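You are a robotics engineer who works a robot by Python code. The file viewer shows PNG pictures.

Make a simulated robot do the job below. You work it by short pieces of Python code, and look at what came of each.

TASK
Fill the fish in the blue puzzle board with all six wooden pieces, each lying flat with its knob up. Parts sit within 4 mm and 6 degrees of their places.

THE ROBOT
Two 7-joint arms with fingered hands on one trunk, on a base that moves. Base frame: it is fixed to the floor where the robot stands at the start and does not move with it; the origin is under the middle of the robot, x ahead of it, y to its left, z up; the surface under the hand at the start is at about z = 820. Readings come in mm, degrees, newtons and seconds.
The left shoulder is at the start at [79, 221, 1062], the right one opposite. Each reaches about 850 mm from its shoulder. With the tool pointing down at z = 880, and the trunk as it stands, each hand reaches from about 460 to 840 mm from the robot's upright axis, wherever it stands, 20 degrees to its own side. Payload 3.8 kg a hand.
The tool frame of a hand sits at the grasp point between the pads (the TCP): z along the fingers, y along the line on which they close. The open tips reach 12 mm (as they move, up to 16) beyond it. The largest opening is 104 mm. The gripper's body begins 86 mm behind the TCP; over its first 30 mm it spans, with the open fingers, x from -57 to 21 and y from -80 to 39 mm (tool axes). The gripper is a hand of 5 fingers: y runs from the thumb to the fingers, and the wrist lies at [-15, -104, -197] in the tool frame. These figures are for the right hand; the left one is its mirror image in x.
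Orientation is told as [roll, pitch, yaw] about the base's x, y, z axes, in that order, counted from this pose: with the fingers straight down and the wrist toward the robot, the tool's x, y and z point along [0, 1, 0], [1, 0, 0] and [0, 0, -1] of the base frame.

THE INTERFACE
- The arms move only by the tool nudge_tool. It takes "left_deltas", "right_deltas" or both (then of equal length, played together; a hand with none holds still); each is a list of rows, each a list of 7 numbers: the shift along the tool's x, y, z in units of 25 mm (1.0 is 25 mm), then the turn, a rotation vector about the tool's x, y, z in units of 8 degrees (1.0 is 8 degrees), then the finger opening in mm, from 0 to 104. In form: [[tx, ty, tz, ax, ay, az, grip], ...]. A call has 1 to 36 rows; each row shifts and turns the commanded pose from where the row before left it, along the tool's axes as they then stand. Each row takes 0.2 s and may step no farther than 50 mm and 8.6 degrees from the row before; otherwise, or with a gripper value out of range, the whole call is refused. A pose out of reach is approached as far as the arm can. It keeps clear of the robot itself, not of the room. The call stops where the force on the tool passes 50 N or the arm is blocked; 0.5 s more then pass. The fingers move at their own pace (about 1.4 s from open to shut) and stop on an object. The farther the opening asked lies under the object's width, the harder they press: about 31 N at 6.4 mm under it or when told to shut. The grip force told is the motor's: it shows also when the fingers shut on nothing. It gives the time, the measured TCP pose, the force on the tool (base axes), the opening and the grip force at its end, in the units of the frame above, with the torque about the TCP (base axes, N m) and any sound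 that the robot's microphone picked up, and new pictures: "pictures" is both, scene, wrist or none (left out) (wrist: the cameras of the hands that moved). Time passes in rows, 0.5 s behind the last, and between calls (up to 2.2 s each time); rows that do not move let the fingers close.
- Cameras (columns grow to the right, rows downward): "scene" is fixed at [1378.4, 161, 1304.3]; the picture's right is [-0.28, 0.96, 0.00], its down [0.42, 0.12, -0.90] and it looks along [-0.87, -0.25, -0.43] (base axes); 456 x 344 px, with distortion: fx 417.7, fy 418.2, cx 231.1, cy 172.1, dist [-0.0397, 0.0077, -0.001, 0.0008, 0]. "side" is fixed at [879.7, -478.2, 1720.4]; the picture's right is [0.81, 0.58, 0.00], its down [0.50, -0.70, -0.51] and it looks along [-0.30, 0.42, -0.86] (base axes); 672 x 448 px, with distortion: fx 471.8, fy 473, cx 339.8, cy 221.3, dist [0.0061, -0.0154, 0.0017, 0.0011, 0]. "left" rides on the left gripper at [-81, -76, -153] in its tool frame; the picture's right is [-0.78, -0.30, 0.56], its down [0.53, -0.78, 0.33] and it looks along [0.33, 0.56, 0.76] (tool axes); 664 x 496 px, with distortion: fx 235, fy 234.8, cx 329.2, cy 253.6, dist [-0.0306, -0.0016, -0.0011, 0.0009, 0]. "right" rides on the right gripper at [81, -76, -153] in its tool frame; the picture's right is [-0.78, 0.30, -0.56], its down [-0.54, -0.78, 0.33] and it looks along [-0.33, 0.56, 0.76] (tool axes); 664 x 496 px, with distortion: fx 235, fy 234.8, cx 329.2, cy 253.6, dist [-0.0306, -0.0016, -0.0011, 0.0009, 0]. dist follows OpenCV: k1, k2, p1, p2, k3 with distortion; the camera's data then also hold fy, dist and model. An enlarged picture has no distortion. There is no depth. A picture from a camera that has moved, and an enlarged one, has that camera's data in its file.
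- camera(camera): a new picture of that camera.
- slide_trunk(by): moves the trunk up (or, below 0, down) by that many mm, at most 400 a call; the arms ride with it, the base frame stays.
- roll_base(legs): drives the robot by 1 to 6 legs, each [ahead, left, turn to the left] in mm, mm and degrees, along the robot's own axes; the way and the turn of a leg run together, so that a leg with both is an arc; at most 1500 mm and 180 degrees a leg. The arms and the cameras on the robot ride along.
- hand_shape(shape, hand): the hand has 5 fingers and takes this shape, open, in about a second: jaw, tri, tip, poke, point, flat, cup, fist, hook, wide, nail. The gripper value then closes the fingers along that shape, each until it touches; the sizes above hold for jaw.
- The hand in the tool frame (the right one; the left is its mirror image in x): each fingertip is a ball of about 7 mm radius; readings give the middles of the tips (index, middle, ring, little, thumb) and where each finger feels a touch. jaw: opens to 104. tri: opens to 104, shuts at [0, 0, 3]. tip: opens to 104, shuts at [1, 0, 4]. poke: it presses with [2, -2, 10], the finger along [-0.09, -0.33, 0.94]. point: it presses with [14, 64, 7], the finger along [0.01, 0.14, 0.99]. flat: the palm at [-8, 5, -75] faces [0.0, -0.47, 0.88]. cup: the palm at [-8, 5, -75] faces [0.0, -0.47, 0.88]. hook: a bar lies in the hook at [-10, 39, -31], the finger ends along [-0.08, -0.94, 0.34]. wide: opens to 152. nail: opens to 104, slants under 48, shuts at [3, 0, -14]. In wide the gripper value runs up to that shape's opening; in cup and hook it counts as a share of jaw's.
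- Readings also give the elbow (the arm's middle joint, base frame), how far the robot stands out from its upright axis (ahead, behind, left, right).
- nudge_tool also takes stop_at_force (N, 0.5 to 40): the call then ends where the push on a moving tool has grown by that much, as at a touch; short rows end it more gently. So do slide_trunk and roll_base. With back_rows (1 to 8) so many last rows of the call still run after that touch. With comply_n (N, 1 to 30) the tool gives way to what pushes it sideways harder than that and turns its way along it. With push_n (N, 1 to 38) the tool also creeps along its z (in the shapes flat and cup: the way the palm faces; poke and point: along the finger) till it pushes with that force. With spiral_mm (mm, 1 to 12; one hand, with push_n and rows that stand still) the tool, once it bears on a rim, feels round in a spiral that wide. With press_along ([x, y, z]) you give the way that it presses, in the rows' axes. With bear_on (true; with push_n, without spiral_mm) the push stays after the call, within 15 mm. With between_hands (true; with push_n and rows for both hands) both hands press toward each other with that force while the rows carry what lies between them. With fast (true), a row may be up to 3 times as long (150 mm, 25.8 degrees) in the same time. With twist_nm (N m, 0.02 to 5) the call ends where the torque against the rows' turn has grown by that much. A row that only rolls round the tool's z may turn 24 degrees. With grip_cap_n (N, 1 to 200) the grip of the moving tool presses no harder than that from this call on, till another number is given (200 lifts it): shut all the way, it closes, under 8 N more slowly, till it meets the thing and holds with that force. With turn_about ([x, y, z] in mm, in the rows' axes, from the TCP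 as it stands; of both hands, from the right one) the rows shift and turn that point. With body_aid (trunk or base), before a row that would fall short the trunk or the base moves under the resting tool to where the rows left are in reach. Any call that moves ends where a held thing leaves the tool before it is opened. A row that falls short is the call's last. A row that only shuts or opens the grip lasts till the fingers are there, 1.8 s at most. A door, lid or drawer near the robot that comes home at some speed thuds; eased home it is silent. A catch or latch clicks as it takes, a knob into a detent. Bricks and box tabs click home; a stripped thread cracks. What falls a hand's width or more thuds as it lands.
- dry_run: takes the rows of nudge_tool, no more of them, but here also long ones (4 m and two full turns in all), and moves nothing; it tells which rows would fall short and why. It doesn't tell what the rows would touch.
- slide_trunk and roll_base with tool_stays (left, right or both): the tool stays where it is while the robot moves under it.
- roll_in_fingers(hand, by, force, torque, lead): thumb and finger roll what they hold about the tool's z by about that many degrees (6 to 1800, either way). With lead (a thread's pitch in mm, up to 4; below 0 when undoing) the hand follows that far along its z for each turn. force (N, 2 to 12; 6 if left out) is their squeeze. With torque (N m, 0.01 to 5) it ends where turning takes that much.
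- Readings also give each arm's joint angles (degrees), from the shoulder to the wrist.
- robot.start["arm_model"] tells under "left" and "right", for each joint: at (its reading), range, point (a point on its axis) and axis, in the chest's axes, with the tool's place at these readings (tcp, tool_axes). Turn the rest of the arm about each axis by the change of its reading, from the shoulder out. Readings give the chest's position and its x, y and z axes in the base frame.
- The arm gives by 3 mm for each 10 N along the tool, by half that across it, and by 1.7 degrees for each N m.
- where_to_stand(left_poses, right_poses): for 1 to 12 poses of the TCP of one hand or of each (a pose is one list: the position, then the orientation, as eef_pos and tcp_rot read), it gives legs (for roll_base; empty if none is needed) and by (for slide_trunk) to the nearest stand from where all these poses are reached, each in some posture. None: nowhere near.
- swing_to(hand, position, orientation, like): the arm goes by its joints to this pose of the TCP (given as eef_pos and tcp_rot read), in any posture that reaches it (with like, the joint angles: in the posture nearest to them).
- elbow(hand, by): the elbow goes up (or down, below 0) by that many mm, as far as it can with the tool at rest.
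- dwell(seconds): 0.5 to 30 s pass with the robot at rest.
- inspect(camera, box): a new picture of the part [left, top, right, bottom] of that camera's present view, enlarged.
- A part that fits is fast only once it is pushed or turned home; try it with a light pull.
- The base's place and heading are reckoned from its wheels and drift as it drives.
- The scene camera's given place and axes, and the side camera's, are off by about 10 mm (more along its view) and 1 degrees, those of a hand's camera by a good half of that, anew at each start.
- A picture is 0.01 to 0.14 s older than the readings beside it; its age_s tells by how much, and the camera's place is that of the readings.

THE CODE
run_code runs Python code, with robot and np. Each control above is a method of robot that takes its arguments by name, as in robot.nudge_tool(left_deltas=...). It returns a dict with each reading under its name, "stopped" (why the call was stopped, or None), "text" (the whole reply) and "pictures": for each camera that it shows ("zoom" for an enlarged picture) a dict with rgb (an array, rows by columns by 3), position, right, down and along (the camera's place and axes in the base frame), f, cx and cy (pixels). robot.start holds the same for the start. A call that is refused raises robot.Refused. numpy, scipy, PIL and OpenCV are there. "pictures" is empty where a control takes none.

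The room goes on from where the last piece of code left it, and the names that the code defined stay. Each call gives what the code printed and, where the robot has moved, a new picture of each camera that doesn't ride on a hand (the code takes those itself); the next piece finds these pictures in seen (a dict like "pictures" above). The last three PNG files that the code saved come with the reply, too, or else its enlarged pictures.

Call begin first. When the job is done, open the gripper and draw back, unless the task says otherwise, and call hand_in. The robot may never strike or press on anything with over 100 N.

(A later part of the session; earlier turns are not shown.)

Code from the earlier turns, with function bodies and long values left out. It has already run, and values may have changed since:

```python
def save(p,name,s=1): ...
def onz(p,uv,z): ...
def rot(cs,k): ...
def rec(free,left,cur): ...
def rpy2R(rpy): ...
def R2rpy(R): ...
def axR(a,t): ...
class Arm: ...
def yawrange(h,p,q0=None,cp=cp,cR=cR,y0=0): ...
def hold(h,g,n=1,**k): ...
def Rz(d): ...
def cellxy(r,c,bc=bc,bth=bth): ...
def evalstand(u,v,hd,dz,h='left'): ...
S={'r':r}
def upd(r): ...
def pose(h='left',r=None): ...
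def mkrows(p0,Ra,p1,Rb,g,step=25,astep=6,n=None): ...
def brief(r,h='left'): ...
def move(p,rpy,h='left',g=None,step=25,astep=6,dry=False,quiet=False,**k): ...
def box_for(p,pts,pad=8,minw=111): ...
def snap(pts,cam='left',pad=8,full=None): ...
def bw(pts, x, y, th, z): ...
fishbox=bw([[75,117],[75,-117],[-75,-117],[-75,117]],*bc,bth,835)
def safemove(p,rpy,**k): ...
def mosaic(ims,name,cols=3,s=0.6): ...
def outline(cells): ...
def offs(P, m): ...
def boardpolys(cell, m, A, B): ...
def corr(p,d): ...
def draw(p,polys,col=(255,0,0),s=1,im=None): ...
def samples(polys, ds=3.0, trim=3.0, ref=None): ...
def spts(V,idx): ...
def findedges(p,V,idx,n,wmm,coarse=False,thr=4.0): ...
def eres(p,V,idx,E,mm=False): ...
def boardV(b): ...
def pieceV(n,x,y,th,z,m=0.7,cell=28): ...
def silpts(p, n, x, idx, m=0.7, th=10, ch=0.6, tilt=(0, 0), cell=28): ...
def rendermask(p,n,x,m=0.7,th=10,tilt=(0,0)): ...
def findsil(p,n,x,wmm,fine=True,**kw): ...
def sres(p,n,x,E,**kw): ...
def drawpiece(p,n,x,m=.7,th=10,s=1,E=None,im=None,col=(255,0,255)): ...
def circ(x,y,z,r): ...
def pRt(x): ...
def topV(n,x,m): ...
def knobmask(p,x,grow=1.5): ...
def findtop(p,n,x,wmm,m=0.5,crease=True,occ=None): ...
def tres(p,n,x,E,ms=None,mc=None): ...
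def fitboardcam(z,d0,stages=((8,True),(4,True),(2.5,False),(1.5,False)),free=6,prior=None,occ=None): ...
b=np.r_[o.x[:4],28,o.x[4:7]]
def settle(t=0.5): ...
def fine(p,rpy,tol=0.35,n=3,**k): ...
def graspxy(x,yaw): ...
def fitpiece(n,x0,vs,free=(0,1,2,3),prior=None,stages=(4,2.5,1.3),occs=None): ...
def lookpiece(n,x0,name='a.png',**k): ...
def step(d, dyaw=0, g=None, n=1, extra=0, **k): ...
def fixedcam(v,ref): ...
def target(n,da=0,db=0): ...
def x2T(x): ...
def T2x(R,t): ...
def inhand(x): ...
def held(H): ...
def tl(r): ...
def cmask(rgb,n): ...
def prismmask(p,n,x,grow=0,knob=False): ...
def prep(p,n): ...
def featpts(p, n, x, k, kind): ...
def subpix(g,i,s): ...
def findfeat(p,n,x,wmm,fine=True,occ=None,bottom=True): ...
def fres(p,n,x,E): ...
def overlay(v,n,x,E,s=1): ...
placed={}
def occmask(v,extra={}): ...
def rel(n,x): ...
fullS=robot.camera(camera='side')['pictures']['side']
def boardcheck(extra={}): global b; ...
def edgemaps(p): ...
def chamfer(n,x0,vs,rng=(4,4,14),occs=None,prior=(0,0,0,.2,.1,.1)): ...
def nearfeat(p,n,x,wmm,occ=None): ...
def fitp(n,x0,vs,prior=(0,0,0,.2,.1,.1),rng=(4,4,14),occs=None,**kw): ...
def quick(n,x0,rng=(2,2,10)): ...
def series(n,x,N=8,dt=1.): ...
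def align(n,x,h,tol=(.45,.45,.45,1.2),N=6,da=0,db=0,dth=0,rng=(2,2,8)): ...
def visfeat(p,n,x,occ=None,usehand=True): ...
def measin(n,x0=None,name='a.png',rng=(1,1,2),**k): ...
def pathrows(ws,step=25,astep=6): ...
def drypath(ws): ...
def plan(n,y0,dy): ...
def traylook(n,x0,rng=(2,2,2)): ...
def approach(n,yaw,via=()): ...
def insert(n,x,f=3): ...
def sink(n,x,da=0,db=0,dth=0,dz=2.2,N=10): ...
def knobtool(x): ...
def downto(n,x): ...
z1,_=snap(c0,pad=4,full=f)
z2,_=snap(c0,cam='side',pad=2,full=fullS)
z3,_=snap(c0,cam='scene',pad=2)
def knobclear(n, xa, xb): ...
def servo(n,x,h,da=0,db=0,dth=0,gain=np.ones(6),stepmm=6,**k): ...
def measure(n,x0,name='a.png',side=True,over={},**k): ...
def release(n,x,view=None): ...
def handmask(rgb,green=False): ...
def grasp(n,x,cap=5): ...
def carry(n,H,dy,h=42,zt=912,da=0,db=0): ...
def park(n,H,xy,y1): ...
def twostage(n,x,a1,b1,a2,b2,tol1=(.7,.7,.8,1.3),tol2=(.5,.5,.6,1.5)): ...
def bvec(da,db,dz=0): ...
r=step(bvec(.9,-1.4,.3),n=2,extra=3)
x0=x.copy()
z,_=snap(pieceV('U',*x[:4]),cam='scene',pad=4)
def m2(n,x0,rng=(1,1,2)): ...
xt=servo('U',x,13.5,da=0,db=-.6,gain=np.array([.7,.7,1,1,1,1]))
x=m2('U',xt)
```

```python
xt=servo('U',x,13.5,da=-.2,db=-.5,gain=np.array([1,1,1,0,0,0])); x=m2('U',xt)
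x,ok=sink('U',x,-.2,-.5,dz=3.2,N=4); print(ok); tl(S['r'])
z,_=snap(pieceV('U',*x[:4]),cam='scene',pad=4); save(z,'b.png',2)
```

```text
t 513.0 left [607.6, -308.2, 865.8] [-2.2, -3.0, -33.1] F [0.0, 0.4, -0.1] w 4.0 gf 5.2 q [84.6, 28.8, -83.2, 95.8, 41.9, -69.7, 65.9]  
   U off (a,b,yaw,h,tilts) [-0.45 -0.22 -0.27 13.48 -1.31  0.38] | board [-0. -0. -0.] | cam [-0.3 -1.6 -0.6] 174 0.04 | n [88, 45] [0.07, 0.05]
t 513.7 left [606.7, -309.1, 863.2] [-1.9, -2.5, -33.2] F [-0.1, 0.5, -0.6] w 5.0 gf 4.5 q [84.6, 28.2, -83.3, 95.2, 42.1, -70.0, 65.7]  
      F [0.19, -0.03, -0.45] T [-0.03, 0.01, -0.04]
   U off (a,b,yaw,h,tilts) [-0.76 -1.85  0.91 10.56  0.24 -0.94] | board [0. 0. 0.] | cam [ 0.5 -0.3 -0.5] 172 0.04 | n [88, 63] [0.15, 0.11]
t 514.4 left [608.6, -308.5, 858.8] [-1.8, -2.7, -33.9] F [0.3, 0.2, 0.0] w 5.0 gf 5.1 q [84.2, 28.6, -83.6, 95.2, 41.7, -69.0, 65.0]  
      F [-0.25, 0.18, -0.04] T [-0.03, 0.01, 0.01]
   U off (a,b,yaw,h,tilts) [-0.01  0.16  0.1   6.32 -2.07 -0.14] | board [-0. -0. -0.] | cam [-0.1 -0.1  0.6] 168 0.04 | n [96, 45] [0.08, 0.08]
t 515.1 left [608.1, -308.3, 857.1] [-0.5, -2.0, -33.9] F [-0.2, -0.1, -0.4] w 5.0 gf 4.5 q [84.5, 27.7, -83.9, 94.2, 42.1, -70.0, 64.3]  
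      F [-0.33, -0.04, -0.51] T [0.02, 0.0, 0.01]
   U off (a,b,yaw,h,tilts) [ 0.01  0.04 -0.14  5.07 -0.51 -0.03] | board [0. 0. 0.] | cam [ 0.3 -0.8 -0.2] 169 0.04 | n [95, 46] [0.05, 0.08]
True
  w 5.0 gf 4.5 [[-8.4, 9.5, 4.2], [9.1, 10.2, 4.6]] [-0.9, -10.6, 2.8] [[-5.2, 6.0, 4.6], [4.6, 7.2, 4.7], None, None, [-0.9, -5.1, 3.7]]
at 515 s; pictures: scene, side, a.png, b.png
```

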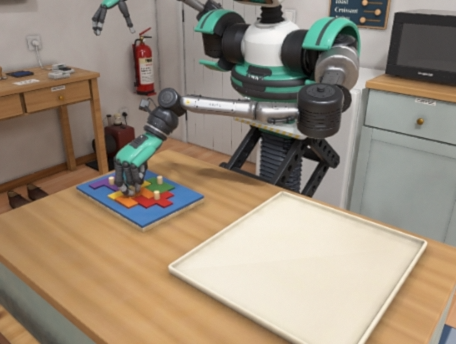

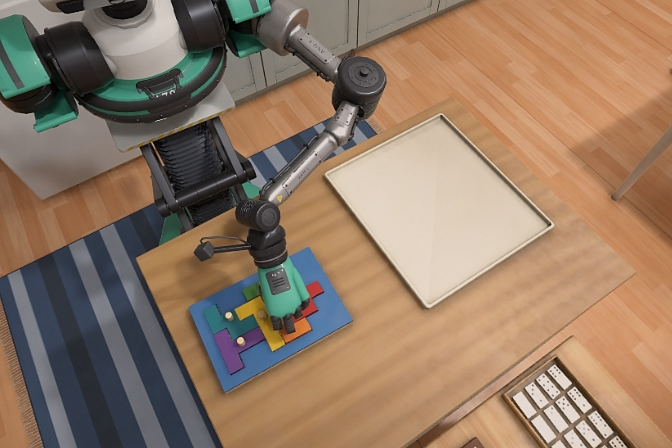

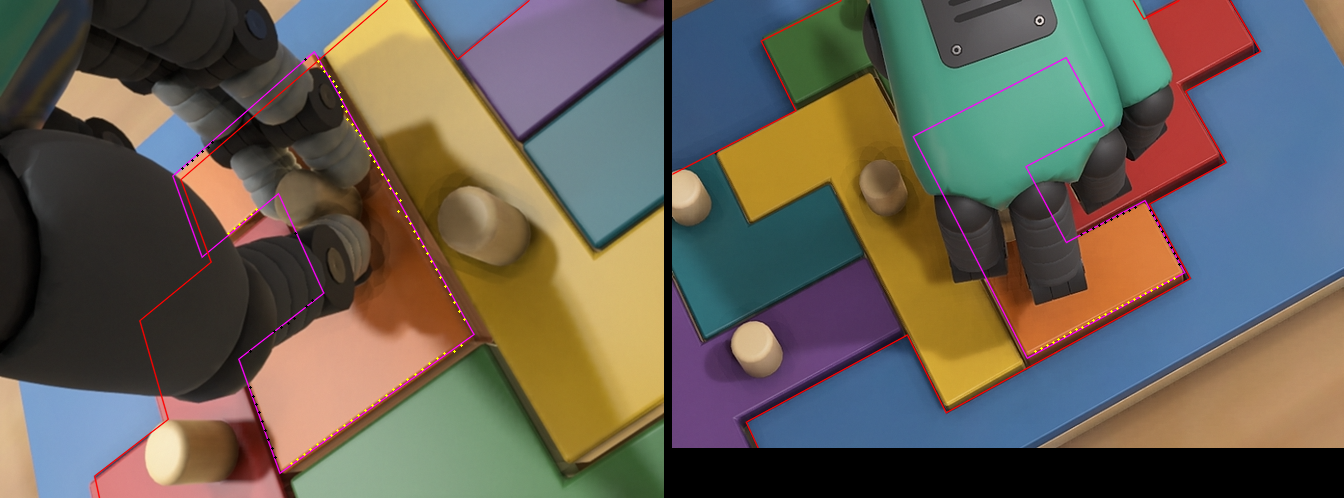

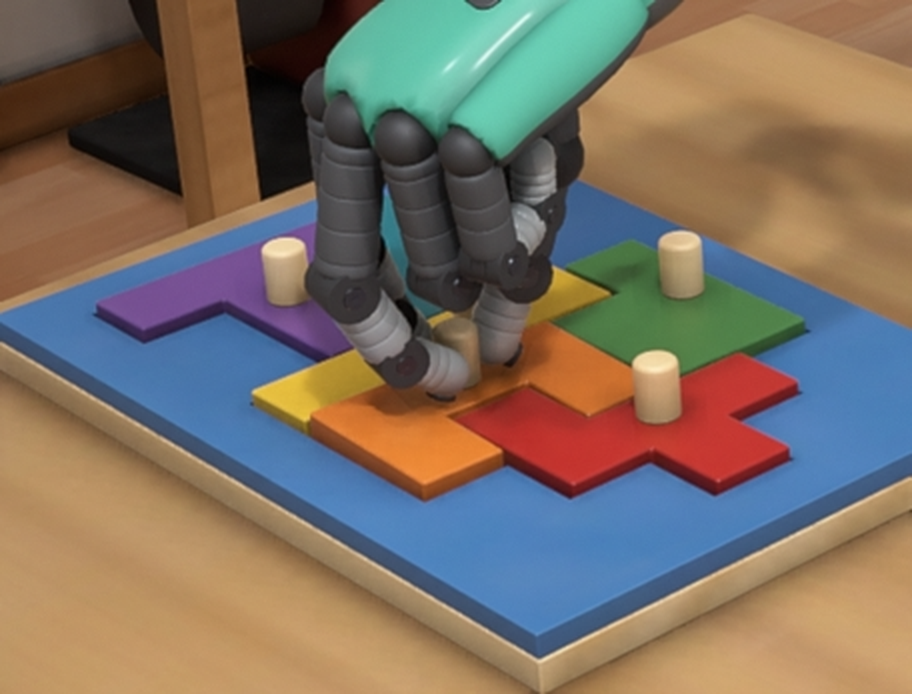

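```python
r=step([0,0,-1.0],extra=2); print(r['left_mean force'])
release('U',x)
r=step([0,0,25],n=3,g=34)
r=move([590,-170,940],[0,0,-26]); settle(1)
for n in placed: measin(n,name=None)
z1,_=snap(fishbox,pad=4); z2,_=snap(boardV(b),cam='side',pad=2,full=fullS); z3,_=snap(fishbox,cam='scene',pad=3)
save(z1,'a.png',1.5); save(z2,'b.png',1.5); save(z3,'c.png',2.2)
print(b.round(2))
```

```text
[0.49, -0.73, -0.16]
t 519.7 left [606.3, -309.2, 885.5] [-0.5, -2.1, -34.0] F [0.2, -0.6, -0.1] w 20.8 gf 0.0 q [86.4, 27.9, -81.8, 95.5, 44.4, -72.9, 63.1]  
t 522.5 left [591.6, -169.1, 938.6] [-0.2, 0.1, -25.9] F [0.0, -1.0, 0.8] w 31.8 gf 0.1 q [88.5, 52.2, -76.1, 120.6, 52.6, -82.9, 67.4]  
   W off (a,b,yaw,h,tilts) [-0.07 -0.3   0.09  4.03 -0.34  0.01] | board [-0.02  0.01 -0.  ] | cam [ 1.4 -0.3 -1. ] 218 0.05 | n [136, 117] [0.1, 0.25]
   T off (a,b,yaw,h,tilts) [ 0.   -0.61 -0.12  3.65 -0.87  0.58] | board [ 0. -0.  0.] | cam [ 1.4 -0.3 -1. ] 219 0.05 | n [137, 138] [0.14, 0.2]
   L off (a,b,yaw,h,tilts) [ 0.16 -1.25  0.54  3.64 -0.34 -0.18] | board [0.01 0.01 0.  ] | cam [ 1.4 -0.3 -1. ] 218 0.05 | n [147, 150] [0.06, 0.1]
   U off (a,b,yaw,h,tilts) [-0.92  0.52 -0.88  3.65 -0.63  0.17] | board [-0. -0.  0.] | cam [ 1.4 -0.3 -1. ] 218 0.05 | n [133, 143] [0.25, 0.17]
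   W off (a,b,yaw,h,tilts) [-0.07 -0.36  0.04  3.95 -0.41 -0.04] | board [-0.  0. -0.] | cam [ 1.4 -0.2 -1. ] 217 0.05 | n [136, 117] [0.09, 0.25]
   T off (a,b,yaw,h,tilts) [-0.   -0.63 -0.13  3.64 -0.86  0.57] | board [0. 0. 0.] | cam [ 1.4 -0.2 -1. ] 218 0.05 | n [137, 138] [0.14, 0.21]
Traceback (most recent call last):
  File "code77", line 6, in <module>
    for n in placed: measin(n,name=None)
             ^^^^^^
RuntimeError: dictionary keys changed during iteration
at 523 s; pictures: scene, side, 1271_zoom.png, 1272_zoom.png, 1273_zoom.png
```

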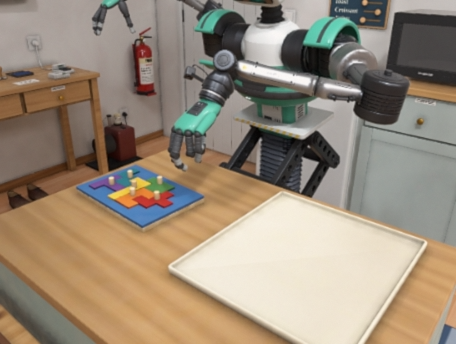

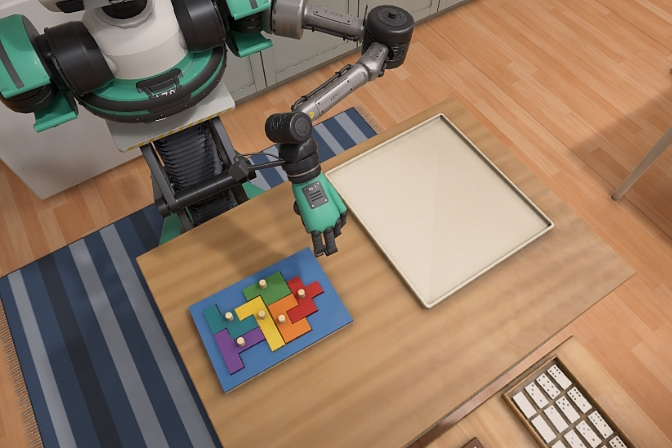

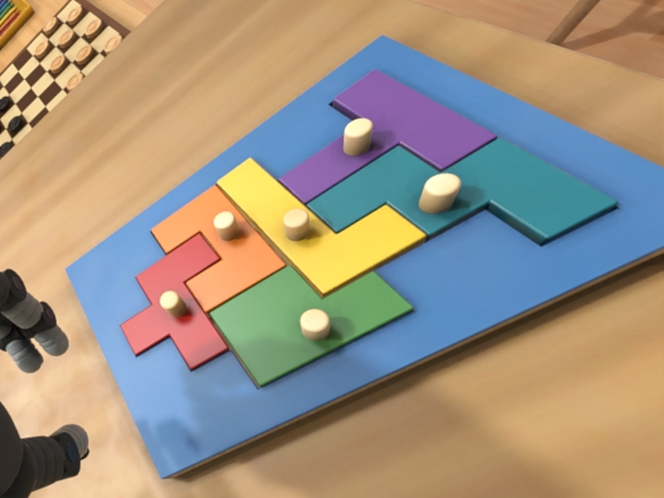

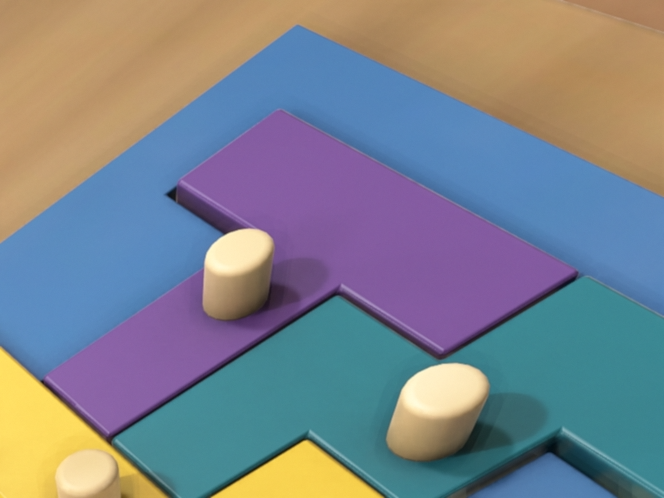

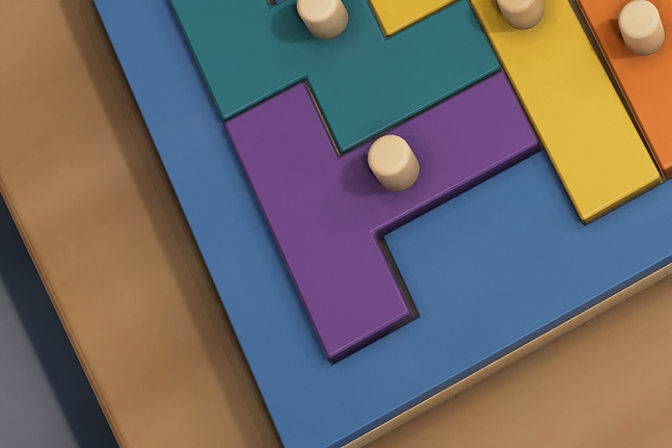

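```python
for n in ['F','P']: measin(n,name=None)
r=safemove([600,20,1040],[0,0,-26],g=104); r=settle(2); brief(r)
z2,_=snap(boardV(b),cam='side',pad=2,full=fullS); z3,_=snap(fishbox,cam='scene',pad=3)
save(z2,'b.png',1.5); save(z3,'c.png',2.2)
print(b.round(2), boardcheck())
```

```text
F off (a,b,yaw,h,tilts) [-0.48  0.74  0.2   3.59  0.21  0.34] | board [-0.    0.01 -0.  ] | cam [ 1.4 -0.2 -1. ] 216 0.05 | n [137, 101] [0.07, 0.12]
   P off (a,b,yaw,h,tilts) [-0.9  -0.96 -0.18  3.35  0.27 -0.11] | board [ 0. -0.  0.] | cam [ 1.4 -0.2 -1. ] 213 0.05 | n [122, 116] [0.18, 0.12]
t 525.8 left [598.3, 17.4, 1042.4] [-0.2, 0.3, -26.1] F [0.8, 0.5, 0.6] w 94.9 gf 0.1 q [94.8, 88.9, -62.3, 130.8, 80.1, -79.7, 42.8]  
   elbow [382.4, 361.5, 1131.0]
t 527.8 left [598.3, 17.7, 1042.2] [0.1, -0.2, -26.0] F [-0.5, -0.1, -0.1] w 94.9 gf 0.0 q [94.7, 89.1, -62.3, 131.2, 79.6, -79.5, 42.9]  
[ 577.88 -311.29  -25.71  839.52   28.      0.64   91.97  133.9 ] (array([-0.00714485, -0.01056369, -0.00018524]), 239)
at 529 s; pictures: scene, side, b.png, c.png
```

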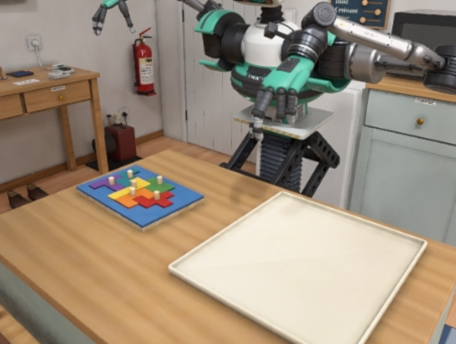

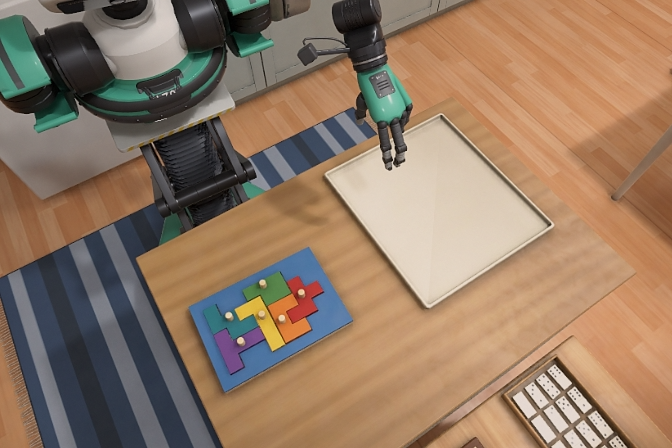

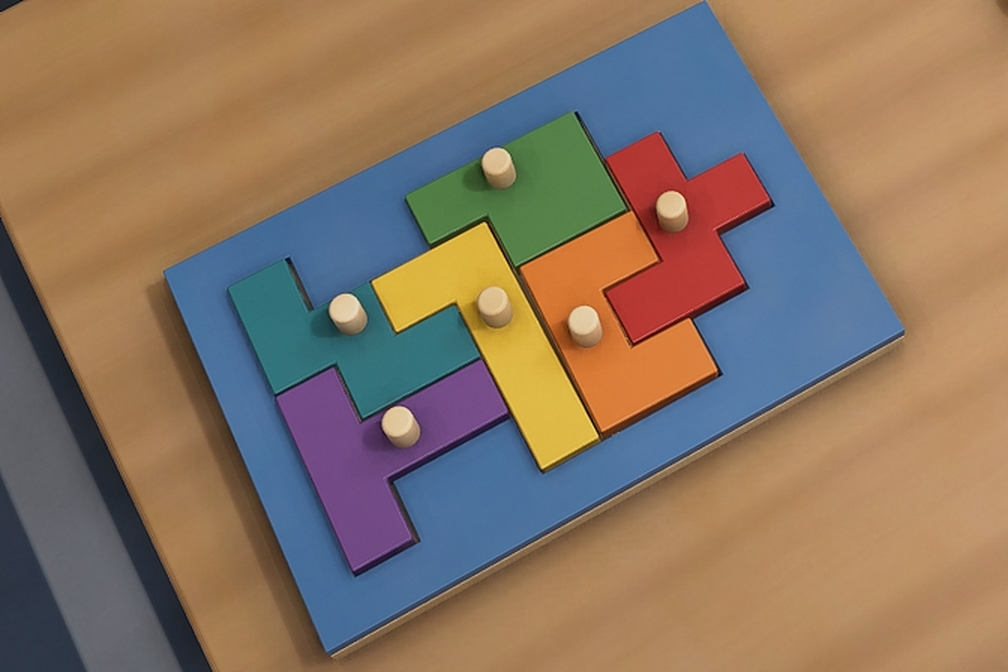

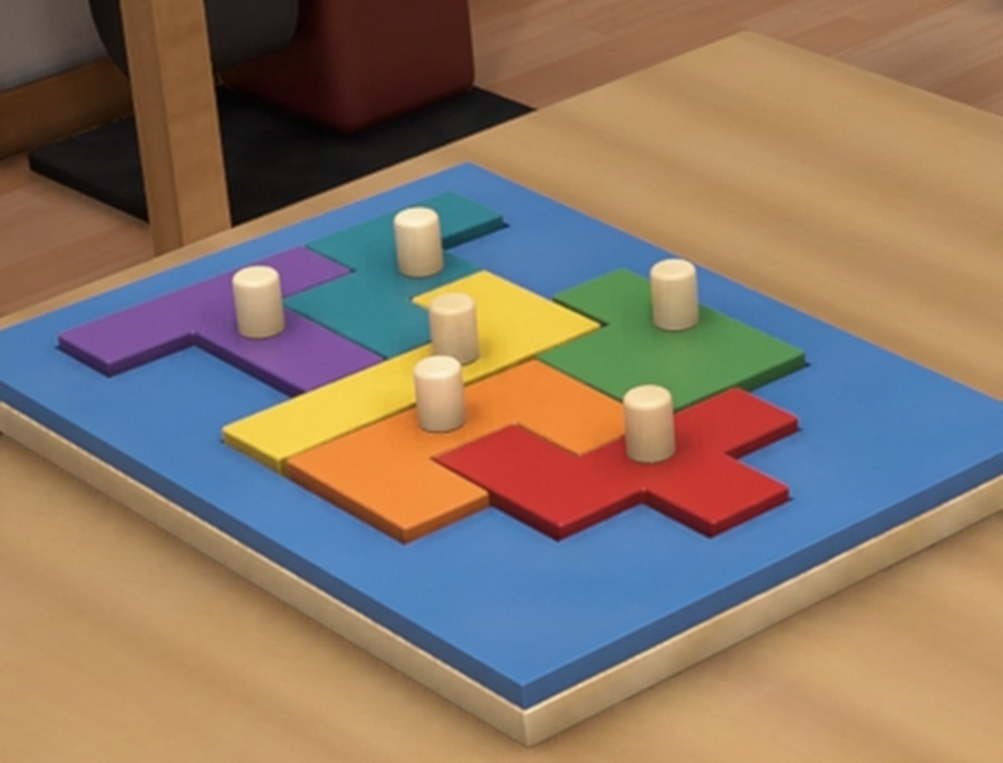

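Request:
hand_in()

```text
Handed in.
```

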